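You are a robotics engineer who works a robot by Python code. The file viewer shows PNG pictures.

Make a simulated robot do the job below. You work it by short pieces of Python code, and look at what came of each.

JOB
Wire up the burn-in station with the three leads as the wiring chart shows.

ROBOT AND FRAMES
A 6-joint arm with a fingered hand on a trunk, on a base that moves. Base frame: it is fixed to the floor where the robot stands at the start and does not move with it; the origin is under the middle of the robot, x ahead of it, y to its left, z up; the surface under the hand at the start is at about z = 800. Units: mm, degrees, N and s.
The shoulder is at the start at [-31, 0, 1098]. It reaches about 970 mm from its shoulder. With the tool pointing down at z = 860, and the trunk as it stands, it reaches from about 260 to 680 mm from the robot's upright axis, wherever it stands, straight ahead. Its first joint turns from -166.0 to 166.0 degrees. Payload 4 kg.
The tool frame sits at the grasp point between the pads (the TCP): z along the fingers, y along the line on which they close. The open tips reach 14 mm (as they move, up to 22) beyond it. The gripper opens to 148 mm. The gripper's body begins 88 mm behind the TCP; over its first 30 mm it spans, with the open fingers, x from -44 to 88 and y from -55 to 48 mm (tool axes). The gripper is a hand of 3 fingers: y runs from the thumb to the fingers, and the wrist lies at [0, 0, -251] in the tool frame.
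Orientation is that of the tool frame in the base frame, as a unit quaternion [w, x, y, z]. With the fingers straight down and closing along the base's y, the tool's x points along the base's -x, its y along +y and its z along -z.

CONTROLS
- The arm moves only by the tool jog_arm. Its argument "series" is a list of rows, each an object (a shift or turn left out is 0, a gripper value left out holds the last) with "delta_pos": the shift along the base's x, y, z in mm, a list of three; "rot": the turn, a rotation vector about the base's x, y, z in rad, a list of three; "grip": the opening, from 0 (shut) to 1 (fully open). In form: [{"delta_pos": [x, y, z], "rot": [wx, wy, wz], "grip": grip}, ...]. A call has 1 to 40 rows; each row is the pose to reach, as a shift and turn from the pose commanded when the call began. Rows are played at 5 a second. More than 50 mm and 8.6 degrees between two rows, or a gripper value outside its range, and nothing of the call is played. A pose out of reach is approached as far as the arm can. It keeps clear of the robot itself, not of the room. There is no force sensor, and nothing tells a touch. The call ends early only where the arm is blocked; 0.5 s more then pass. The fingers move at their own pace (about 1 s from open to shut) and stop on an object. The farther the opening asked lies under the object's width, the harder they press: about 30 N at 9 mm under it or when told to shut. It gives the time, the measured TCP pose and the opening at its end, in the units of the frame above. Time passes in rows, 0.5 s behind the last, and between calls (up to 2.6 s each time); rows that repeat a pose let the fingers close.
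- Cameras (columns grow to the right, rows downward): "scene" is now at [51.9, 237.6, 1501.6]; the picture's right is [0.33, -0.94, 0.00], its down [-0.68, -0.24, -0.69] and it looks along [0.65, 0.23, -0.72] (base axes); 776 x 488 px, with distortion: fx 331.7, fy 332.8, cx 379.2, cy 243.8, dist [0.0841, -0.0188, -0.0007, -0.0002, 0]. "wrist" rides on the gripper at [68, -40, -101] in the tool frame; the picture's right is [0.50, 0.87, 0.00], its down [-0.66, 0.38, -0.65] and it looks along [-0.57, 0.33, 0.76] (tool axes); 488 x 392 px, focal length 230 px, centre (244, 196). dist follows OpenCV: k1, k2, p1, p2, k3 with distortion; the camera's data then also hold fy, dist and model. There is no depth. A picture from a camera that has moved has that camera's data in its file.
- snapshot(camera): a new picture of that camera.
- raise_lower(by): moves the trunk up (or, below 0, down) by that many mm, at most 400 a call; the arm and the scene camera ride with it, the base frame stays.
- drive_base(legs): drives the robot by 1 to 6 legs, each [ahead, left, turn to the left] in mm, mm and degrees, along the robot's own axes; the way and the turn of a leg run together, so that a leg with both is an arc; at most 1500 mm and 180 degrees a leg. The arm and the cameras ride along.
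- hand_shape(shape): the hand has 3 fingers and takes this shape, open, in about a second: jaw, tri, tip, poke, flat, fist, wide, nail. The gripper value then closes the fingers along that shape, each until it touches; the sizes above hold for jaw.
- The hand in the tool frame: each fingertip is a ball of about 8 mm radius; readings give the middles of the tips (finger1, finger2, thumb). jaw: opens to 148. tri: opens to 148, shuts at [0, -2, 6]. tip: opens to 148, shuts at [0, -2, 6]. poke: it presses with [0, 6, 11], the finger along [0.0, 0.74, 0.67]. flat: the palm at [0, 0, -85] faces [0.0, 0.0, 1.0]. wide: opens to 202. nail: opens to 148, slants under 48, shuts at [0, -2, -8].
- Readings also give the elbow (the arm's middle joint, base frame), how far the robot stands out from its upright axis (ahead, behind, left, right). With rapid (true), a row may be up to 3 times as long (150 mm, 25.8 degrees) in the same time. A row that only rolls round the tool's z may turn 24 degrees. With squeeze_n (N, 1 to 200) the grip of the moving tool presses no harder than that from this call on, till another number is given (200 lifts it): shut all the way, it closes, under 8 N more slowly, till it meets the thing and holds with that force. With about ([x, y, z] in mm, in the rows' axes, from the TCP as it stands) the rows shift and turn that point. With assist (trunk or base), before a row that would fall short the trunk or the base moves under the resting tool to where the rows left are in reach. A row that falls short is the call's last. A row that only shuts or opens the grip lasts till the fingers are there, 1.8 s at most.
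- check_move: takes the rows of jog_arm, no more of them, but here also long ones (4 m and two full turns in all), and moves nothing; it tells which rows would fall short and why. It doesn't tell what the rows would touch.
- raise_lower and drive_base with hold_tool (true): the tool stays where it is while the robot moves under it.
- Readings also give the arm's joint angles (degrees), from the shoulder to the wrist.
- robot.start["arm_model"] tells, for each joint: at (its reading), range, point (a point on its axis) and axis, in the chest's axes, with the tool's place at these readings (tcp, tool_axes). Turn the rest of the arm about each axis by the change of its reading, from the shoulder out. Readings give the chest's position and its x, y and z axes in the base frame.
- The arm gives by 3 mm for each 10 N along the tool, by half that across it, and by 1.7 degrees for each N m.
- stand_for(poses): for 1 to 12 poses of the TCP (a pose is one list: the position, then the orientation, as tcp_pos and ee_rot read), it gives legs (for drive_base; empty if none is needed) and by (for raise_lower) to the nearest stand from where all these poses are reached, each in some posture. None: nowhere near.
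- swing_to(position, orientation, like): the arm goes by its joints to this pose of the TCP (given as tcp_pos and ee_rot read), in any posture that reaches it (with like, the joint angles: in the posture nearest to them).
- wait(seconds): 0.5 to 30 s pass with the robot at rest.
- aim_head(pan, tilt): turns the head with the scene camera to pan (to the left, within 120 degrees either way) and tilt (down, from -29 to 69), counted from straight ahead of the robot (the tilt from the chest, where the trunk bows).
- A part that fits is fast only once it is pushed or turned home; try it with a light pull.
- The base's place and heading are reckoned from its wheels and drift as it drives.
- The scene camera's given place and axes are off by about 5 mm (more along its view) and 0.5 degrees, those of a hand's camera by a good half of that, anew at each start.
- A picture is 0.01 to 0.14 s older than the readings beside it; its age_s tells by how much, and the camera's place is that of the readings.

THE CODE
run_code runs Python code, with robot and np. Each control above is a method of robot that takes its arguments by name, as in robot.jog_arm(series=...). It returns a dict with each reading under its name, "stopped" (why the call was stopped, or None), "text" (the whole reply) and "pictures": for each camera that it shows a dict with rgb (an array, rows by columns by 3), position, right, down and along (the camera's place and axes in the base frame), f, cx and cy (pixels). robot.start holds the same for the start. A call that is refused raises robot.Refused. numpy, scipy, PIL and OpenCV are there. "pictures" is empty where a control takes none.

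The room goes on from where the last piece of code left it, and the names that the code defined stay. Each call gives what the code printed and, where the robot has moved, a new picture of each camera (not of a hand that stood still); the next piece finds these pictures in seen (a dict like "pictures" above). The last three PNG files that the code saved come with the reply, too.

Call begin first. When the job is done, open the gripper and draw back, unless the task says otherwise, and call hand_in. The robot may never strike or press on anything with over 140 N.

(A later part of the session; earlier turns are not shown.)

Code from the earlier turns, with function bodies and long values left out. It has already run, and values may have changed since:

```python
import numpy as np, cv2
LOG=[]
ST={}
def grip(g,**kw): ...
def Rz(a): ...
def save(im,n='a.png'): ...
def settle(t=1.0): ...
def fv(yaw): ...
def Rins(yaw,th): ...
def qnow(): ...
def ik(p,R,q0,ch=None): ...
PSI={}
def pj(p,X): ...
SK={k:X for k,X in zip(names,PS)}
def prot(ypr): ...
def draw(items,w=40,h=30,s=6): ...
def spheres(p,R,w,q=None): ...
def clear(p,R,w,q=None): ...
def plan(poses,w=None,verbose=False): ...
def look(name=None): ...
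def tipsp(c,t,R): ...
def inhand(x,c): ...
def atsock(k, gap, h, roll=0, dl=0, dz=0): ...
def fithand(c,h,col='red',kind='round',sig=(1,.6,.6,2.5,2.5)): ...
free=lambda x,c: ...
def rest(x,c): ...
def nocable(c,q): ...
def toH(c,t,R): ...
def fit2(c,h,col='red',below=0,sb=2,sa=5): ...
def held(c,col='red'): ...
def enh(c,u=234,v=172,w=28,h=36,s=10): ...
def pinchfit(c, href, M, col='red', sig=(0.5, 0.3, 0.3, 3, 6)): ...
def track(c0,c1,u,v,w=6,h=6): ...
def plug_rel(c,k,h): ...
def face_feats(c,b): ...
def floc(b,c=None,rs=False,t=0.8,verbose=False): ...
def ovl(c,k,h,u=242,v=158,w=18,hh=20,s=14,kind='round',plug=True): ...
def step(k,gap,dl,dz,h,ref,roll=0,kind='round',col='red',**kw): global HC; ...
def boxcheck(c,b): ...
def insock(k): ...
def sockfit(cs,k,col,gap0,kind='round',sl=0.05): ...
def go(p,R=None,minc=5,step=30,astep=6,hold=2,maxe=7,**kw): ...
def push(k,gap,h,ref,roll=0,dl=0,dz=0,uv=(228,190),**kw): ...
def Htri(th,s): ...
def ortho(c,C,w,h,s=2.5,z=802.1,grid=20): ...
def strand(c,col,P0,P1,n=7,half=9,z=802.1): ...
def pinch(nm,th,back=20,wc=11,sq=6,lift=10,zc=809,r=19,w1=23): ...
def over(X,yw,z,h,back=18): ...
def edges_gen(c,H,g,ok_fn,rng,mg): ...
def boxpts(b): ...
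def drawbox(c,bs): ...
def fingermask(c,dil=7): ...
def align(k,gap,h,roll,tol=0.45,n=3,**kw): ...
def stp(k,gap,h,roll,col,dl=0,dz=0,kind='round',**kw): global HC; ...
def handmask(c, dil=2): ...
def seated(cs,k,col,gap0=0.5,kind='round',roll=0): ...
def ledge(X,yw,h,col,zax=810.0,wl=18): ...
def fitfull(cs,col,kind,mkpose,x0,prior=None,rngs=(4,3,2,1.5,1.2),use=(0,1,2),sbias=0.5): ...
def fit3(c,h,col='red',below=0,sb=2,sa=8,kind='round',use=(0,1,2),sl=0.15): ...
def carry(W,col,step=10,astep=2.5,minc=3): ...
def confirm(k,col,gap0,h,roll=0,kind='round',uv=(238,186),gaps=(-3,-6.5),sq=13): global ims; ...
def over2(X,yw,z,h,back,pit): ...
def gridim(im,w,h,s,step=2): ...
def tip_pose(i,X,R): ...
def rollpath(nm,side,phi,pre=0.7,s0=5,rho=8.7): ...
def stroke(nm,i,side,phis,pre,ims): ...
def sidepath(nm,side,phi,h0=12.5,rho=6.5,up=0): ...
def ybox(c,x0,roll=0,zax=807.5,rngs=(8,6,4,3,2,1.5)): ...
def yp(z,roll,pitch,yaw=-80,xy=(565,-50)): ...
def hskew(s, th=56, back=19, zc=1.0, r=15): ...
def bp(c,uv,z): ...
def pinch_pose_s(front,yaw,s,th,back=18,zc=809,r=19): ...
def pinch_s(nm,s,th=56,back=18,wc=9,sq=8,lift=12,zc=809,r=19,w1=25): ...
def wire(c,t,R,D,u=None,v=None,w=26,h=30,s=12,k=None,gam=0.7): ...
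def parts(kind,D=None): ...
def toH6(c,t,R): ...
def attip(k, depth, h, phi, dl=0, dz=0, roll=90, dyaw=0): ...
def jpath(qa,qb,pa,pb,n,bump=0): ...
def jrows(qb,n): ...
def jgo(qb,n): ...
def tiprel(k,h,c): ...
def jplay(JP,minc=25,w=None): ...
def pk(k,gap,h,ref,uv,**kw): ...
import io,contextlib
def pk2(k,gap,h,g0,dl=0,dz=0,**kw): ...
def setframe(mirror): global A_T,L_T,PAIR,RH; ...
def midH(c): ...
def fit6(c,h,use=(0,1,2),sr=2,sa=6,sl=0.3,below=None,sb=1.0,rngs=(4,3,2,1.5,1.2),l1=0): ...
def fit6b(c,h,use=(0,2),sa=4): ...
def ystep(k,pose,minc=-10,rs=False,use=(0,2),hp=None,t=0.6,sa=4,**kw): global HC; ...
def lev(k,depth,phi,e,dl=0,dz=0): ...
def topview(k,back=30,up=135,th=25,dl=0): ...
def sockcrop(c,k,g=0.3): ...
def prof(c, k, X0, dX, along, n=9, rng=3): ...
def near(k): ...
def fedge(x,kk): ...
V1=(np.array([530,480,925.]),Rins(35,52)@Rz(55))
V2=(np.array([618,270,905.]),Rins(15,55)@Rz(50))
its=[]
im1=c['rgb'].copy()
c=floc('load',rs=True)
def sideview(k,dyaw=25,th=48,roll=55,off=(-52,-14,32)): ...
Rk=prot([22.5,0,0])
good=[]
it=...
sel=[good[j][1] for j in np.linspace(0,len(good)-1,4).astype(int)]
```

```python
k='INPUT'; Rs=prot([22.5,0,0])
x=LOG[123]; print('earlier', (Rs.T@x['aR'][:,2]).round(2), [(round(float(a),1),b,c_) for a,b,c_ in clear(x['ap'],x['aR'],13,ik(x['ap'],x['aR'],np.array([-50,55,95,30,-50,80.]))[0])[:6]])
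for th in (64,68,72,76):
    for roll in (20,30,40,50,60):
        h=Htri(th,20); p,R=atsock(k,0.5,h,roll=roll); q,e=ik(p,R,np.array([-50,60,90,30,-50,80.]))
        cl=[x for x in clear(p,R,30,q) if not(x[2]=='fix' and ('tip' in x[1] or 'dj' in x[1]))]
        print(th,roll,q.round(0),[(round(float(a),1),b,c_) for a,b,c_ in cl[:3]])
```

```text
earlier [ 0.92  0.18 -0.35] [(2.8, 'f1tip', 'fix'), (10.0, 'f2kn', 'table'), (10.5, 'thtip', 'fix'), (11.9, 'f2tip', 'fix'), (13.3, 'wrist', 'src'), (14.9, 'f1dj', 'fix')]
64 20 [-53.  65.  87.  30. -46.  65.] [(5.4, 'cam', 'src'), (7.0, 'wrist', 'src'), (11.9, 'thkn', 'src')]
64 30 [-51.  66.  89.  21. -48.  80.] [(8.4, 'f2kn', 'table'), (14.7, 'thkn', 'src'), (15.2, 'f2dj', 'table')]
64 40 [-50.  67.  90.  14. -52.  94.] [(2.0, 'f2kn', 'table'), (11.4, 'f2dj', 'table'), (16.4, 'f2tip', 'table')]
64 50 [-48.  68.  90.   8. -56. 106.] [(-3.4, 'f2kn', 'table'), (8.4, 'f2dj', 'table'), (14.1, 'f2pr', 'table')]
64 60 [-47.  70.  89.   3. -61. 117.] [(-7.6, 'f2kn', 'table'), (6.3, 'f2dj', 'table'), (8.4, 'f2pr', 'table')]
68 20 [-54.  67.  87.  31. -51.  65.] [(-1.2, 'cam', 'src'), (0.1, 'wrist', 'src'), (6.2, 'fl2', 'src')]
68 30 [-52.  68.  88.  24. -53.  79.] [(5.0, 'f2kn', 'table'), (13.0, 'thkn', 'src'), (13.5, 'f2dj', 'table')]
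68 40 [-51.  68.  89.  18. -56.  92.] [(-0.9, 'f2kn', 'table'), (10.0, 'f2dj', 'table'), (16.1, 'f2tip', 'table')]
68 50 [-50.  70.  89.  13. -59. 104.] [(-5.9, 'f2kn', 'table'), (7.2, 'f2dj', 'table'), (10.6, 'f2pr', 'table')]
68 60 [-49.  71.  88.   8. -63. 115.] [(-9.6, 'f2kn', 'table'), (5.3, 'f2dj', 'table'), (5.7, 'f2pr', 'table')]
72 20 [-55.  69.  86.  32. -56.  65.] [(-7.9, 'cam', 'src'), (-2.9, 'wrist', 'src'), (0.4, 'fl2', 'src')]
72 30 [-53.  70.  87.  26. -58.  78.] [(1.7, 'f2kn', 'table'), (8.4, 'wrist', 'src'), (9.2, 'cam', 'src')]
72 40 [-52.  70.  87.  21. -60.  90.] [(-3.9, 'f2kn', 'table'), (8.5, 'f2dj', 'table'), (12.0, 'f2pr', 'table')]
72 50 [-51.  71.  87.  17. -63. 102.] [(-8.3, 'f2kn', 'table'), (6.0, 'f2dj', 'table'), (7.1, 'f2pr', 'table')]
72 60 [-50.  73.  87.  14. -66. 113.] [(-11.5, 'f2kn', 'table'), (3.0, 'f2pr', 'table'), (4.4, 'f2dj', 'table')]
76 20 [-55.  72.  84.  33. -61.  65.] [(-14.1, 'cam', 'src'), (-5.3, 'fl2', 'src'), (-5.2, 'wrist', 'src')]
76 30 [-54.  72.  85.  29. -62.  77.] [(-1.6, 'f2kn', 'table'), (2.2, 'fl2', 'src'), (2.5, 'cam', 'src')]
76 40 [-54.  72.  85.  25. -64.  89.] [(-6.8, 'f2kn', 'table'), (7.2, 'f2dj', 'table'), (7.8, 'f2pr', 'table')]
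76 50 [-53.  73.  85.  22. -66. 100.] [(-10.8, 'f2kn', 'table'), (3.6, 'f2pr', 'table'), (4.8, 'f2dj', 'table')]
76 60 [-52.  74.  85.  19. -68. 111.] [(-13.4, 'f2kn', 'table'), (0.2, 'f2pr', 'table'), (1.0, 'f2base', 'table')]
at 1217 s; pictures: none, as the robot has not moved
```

```python
RI=LOG[123]['aR'].copy()
print(tipsp(LOG[123],SK[k],Rs).round(1).tolist(),tipsp(LOG[124],SK[k],Rs).round(1).tolist(),(Rs.T@(LOG[123]['ap']+6*RI[:,2]-SK[k])).round(1),(Rs.T@(LOG[124]['ap']+6*RI[:,2]-SK[k])).round(1))
def ipose(back,dl=0,dz=0): return SK[k]+Rs@np.array([-back,dl,dz])-6*RI[:,2],RI
W=[(np.array([570,370,965.]),RI),ipose(45,-25,110),ipose(32,-8,55),ipose(21,0,20),ipose(18.5,0,0)]
print(plan(W,w=34,verbose=True))
q=qnow()
for p,R in W:
    q,_=ik(p,R,q); print([(round(float(a),1),b,c_) for a,b,c_ in clear(p,R,34,q)[:5]])
```

```text
[[-16.5, -6.2, 11.0], [-21.2, -8.3, -6.9], [-20.0, 9.8, 5.7]] [[-15.6, -13.5, 19.1], [-28.6, -13.2, -14.8], [-27.0, 18.0, 5.9]] [-16.7  -2.9   3.6] [-23.5  -2.9   3.1]
[570. 370. 965.] [-33.  41. 124.   0. -59.  93.] 64.2 ('f1tip', 'load') None
[534.48 552.58 956.82] [-53.  50. 103.  26. -50.  81.] 51.2 ('thkn', 'src') None
[539.98 573.26 901.82] [-53.  58.  96.  26. -51.  82.] 16.7 ('thkn', 'src') None
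[547.08 584.86 866.82] [-53.  64.  90.  26. -50.  82.] 3.0 ('f1tip', 'fix') None
[549.39 585.82 846.82] [-53.  67.  87.  26. -51.  82.] 0.5 ('f1tip', 'fix') None
((np.float64(0.4832861698088635), 'f1tip', 'fix'), None)
[(81.2, 'f1tip', 'load'), (82.4, 'f2tip', 'load'), (95.7, 'f2tip', 'fix'), (96.1, 'thtip', 'load'), (101.3, 'f1dj', 'load')]
[(51.2, 'thkn', 'src'), (59.9, 'f2tip', 'fix'), (60.9, 'thdj', 'src'), (62.3, 'thpr', 'src'), (62.6, 'body', 'src')]
[(16.7, 'thkn', 'src'), (21.3, 'thbase', 'src'), (24.6, 'thpr', 'src'), (28.5, 'body', 'src'), (29.6, 'f1tip', 'fix')]
[(3.0, 'f1tip', 'fix'), (12.2, 'thkn', 'src'), (15.4, 'wrist', 'src'), (15.9, 'thbase', 'src'), (16.0, 'fl2', 'src')]
[(0.5, 'f1tip', 'fix'), (4.2, 'f2kn', 'table'), (10.5, 'wrist', 'src'), (11.6, 'f2dj', 'table'), (13.0, 'thkn', 'src')]
at 1217 s; pictures: none, as the robot has not moved
```

```python
go(ST['cp']+[-15,10,45],step=15,minc=15); grip(33/148)
go(*W[0],step=20,astep=4,minc=20); go(*W[1],step=20,minc=20); go(*W[2],step=10,minc=10); c=floc('fix',rs=True)
go(*ipose(23,-1.5,20),step=6,minc=2); c=floc('fix',rs=True); go(*ipose(19.5,-1.5,2.2),step=3,minc=0); c=floc('fix',rs=True); cI0=c
print(tipsp(c,SK[k],Rs).round(1).tolist()); x,it=seated([c],k,'red',gap0=0.7); save(np.hstack([enh(c,240,168,24,34,8),draw([it[0]],w=24,h=34,s=8)]))
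```

```text
[[-10.0, -14.4, 19.8], [-24.5, -12.2, -19.7], [-23.3, 21.8, 4.6]]
INPUT gap,yaw,pitch [ 1.04 -0.28 -1.84] [0.2  0.24 1.23] 0.25
at 1233 s; pictures: scene, wrist, a.png
```

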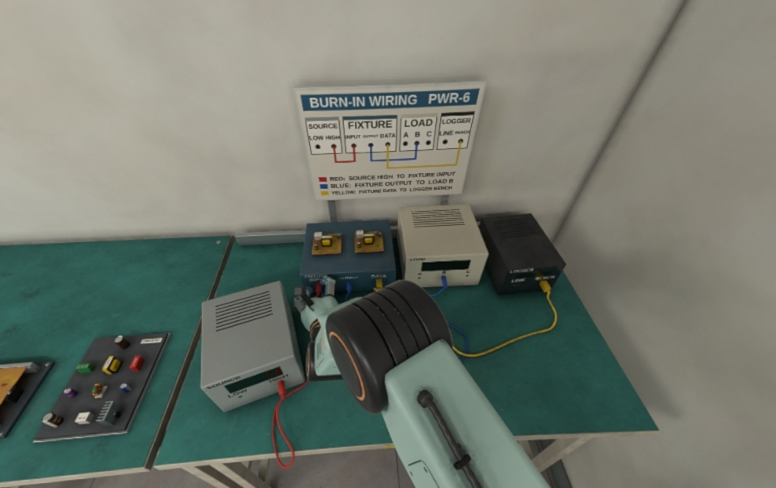

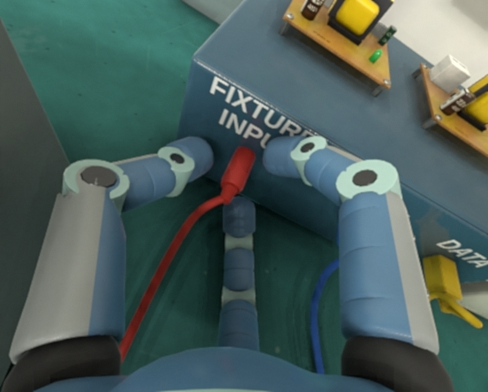

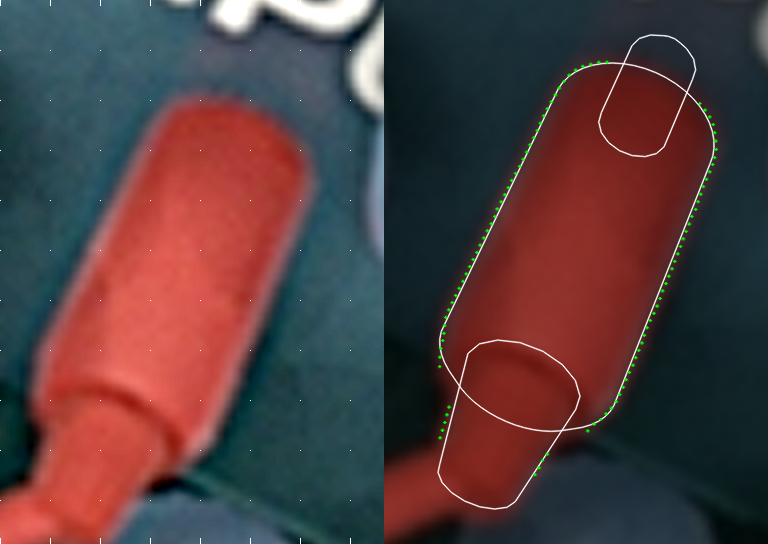

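```python
grip(0,squeeze_n=6); settle(1.8); grip(0,squeeze_n=14); ims=[]
def pk3(back,dl,dz):
    go(*ipose(back,dl,dz),minc=-12,step=1.5,maxe=14); c=floc('fix',t=0.6); lag=Rs.T@(c['cp']-c['ap'])
    with contextlib.redirect_stdout(io.StringIO()): g,_=seated([c],k,'red',gap0=0.7)
    print((back,dl,dz),'lag',lag.round(1),'gap',g[:3].round(2),'tips',tipsp(c,SK[k],Rs).round(1).tolist(),'kn',round(min(x[0] for x in clear(c['ap'],c['aR'],13) if x[2]=='table'),1)); ims.append(enh(c,240,170,18,34,7)); return c,lag,g[0]
for back,dl,dz in ((16.5,-1.5,2.4),(13.5,-1.5,2.6),(11.5,-1.5,2.7),(11.5,-2.7,3.9),(11.3,-0.3,3.9),(11.2,-0.3,1.6),(11.0,-2.7,1.6)):
    c,lag,g=pk3(back,dl,dz)
    if lag[0]>9: break
save(np.hstack(ims))
```

```text
(16.5, -1.5, 2.4) lag [ 1.2 -0.4  0.2] gap [ 0.86  0.51 -2.42] tips [[-15.5, -6.2, 10.5], [-21.1, -6.9, -8.9], [-18.9, 10.1, 3.5]] kn 8.5
(13.5, -1.5, 2.6) lag [3.9 0.1 0.2] gap [ 0.89  0.55 -2.63] tips [[-15.1, -6.6, 10.6], [-21.7, -6.9, -8.2], [-18.6, 9.7, 3.6]] kn 8.8
(11.5, -1.5, 2.7) lag [5.5 0.  0.3] gap [ 0.83  0.55 -2.23] tips [[-14.8, -6.5, 10.7], [-21.6, -5.6, -9.2], [-18.3, 9.7, 3.7]] kn 9.0
(11.5, -2.7, 3.9) lag [ 5.4 -1.   1.3] gap [ 0.78  0.49 -2.43] tips [[-15.3, -6.2, 11.5], [-21.4, -5.8, -9.1], [-18.1, 9.6, 3.8]] kn 9.2
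(11.3, -0.3, 3.9) lag [5.6 0.7 1.2] gap [ 0.79  0.06 -2.77] tips [[-13.4, -5.9, 10.6], [-21.0, -6.7, -7.8], [-18.2, 10.2, 3.9]] kn 9.3
(11.2, -0.3, 1.6) lag [ 5.6  0.6 -0.6] gap [ 0.74 -0.04 -1.87] tips [[-13.3, -5.7, 10.2], [-20.8, -6.5, -8.2], [-18.0, 10.4, 3.5]] kn 8.6
(11.0, -2.7, 1.6) lag [ 5.7 -0.9 -0.3] gap [ 0.98  0.88 -2.72] tips [[-14.0, -5.6, 10.5], [-21.5, -5.7, -8.9], [-18.0, 9.5, 3.1]] kn 8.3
at 1249 s; pictures: scene, wrist, a.png
```

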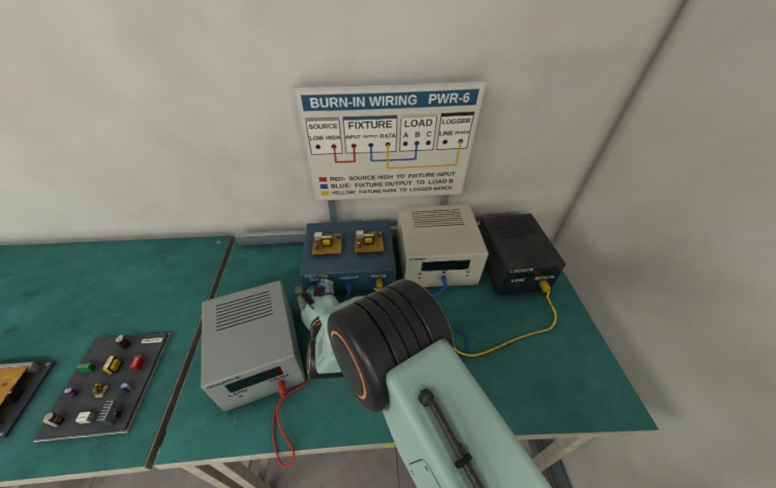

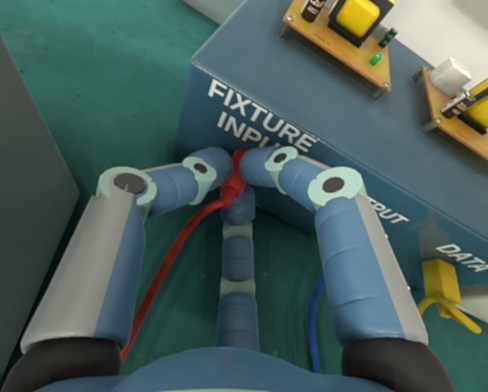

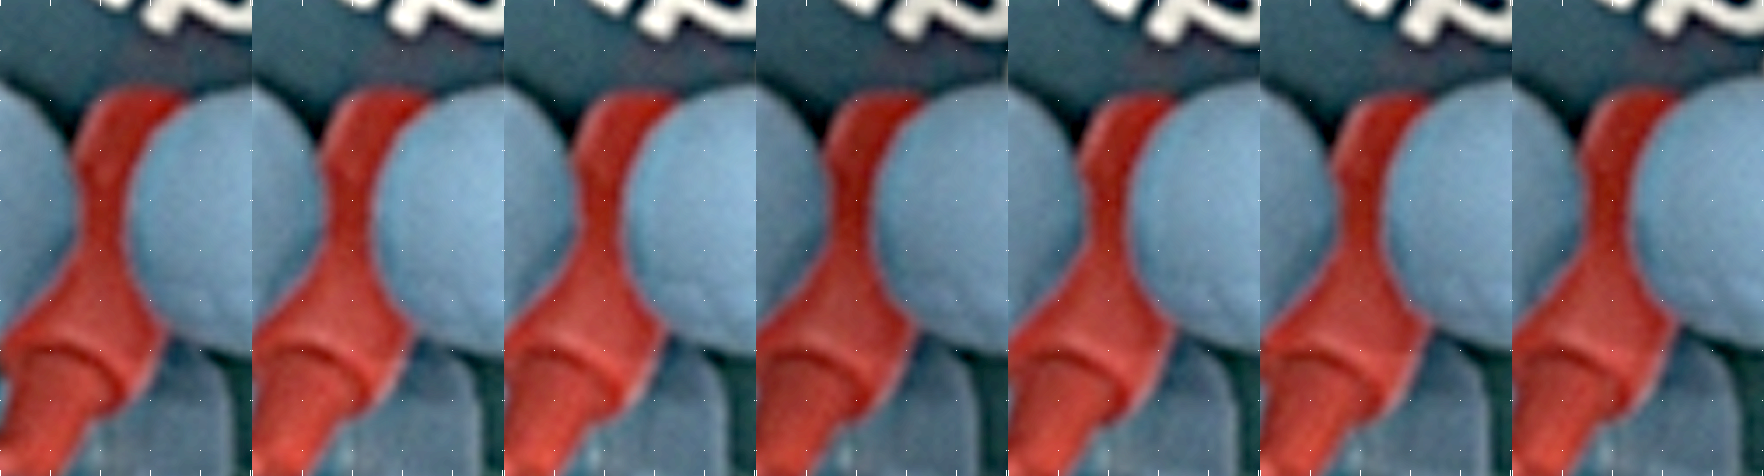

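```python
ims=[]; grip(0,squeeze_n=18)
c,lag,g=pk3(8.5,-1.5,3.0)
go(c['ap']-Rs[:,0]*1.2,minc=-12,step=2,maxe=16); grip(28/148,squeeze_n=12); settle(1); c=floc('fix',rs=True)
go(*ipose(19.5,-1.5,2.2),step=2,minc=-4); grip(33/148); c=floc('fix',rs=True); x,it=seated([c],k,'red',gap0=0.7); save(np.hstack([enh(cI0,240,168,24,34,8),enh(c,240,168,24,34,8)]))
go(*ipose(24,-1.5,20),step=5,minc=-1); go(*W[2],step=8,minc=2); go(*W[1],step=15,minc=10); boxcheck(look(),'fix')
```

```text
(8.5, -1.5, 3.0) lag [ 7.4 -0.1  0.1] gap [ 0.85  0.44 -3.17] tips [[-13.8, -6.4, 10.9], [-19.3, -7.5, -7.9], [-17.2, 9.8, 4.2]] kn 9.5
INPUT gap,yaw,pitch [ 0.97  0.29 -3.51] [0.2  0.26 1.24] 0.27
face px offset vs bench [0.16 0.25] 4
at 1262 s; pictures: scene, wrist, a.png
```

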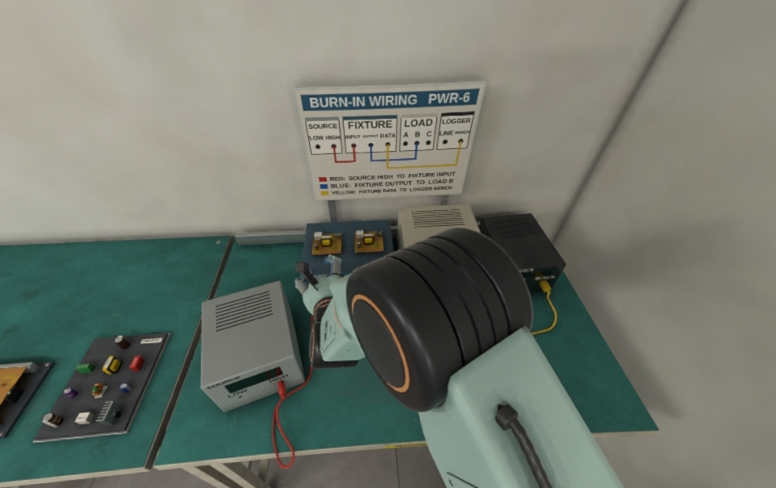

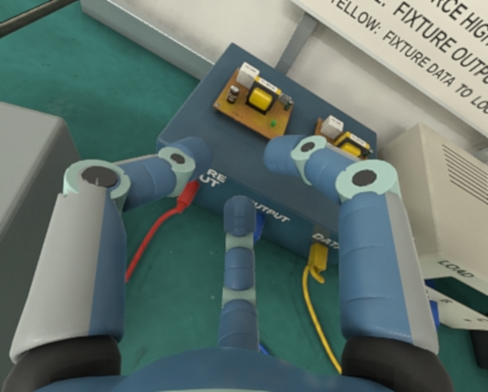

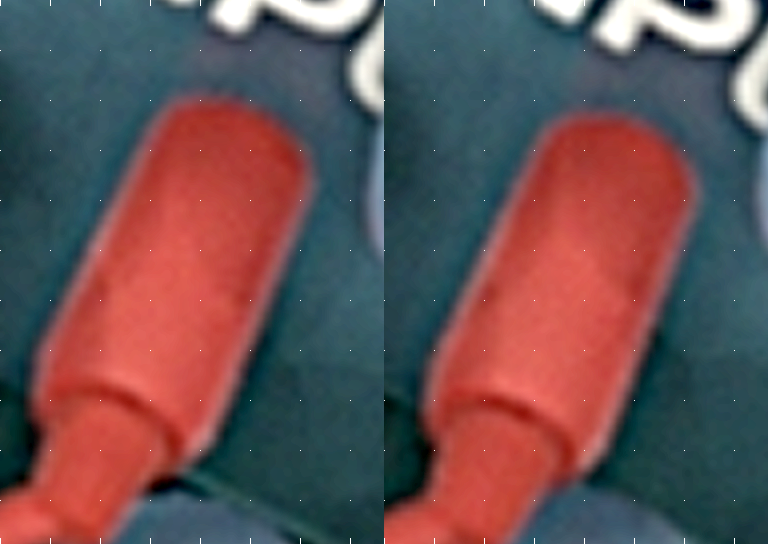

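```python
Wf=[(np.array([540,420,1010.]),Rins(20,55)@Rz(20)),(np.array([540,180,1040.]),Rins(-5,45)),(np.array([520,-20,1040.]),Rins(-20,45))]
print(plan(Wf,w=100,verbose=True))
for p,R in Wf: go(p,R,step=25,astep=5,hold=1,minc=30)
grip(1.0,squeeze_n=200); settle(2)
sc=robot.snapshot(camera='scene')['pictures']['scene']
print(ST['r']['width'],ST['p'])
save(cv2.resize(sc['rgb'][200:480,180:600],None,fx=3.4,fy=3.4,interpolation=cv2.INTER_CUBIC))
save(cv2.resize(sc['rgb'][78:205,290:492],None,fx=5,fy=5,interpolation=cv2.INTER_CUBIC),'b.png')
```

```text
[ 540.  420. 1010.] [-47.  30. 117.  48. -34.  51.] 61.4 ('thtip', 'src') None
[ 540.  180. 1040.] [-29.  13. 132.  69. -27.  16.] 130.6 ('f2tip', 'load') None
[ 520.  -20. 1040.] [ -3.   7. 141.  46. -22.  32.] 199.0 ('thtip', 'load') None
((np.float64(61.422703654672844), 'thtip', 'src'), None)
147.5 [ 519.2  -20.6 1038.5]
at 1272 s; pictures: scene, wrist, a.png, b.png
```

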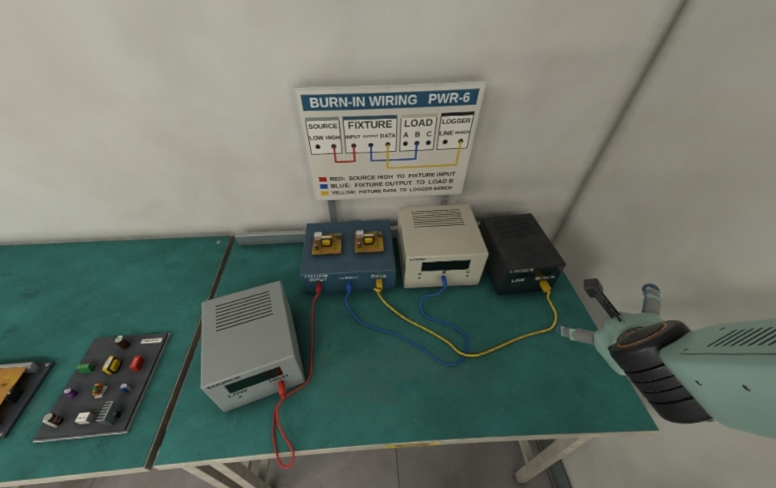

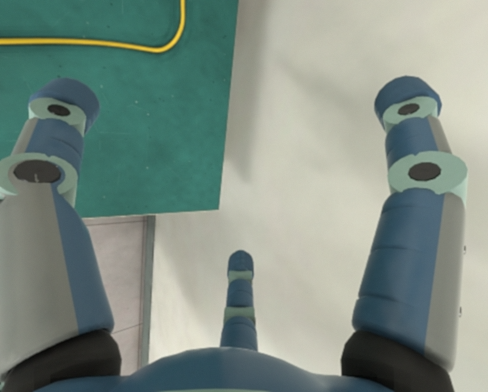

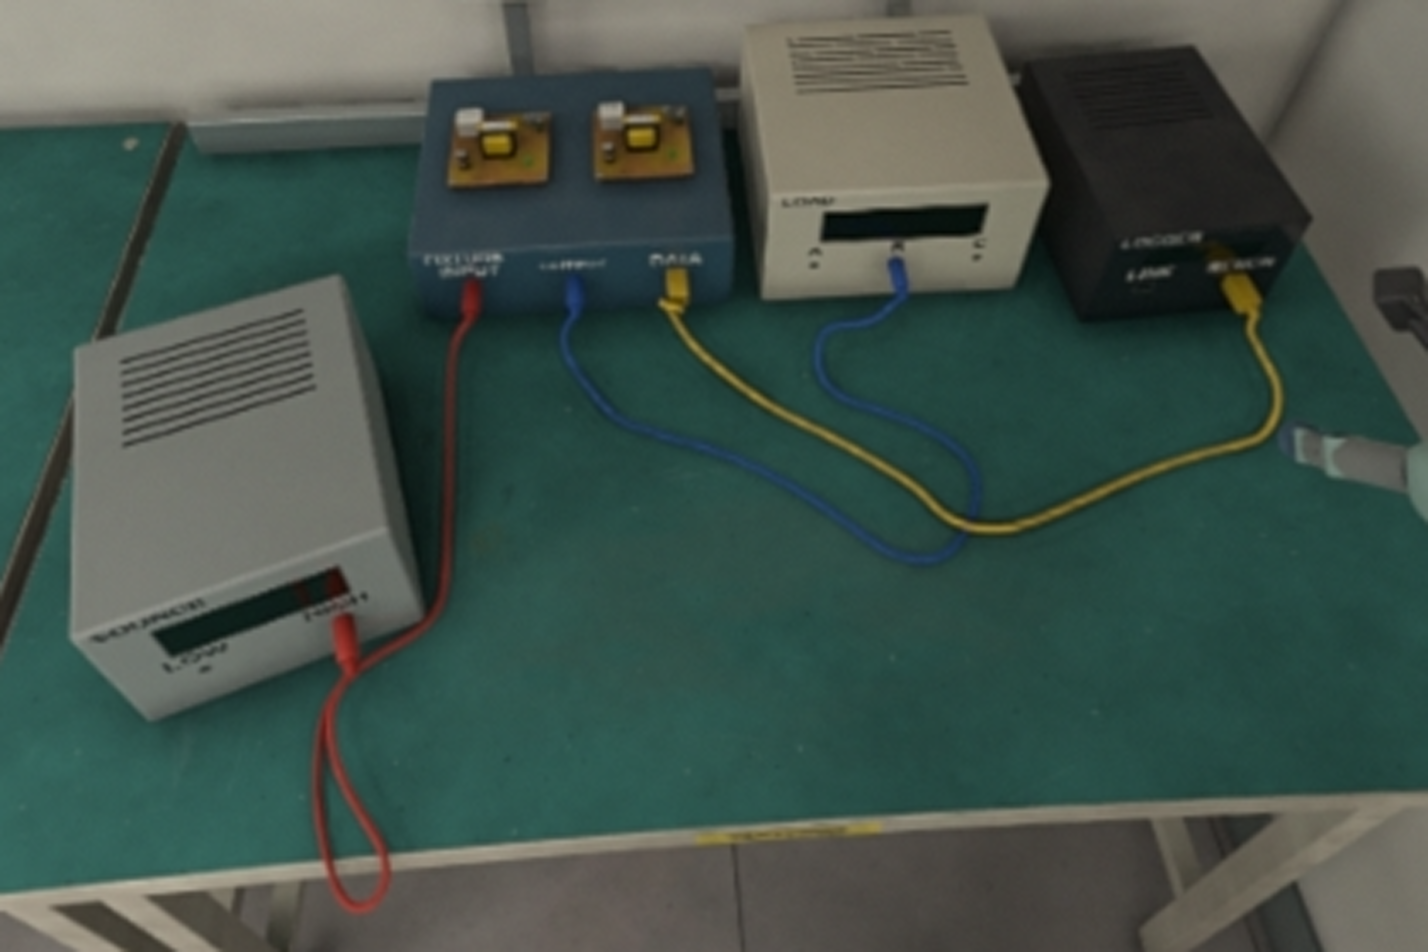

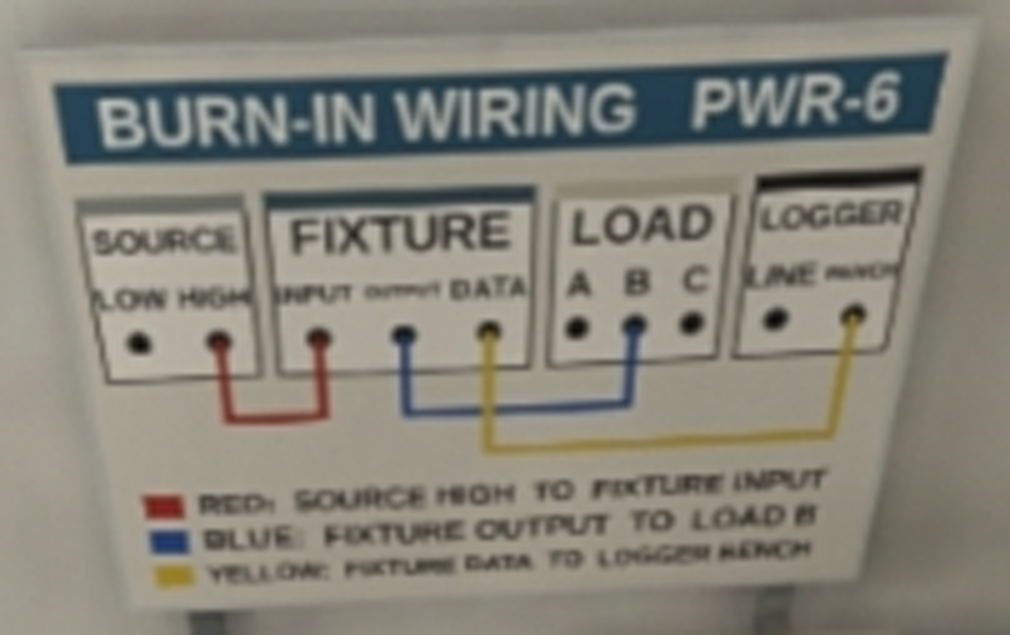

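Request:
hand_in()

```text
Handed in.
```

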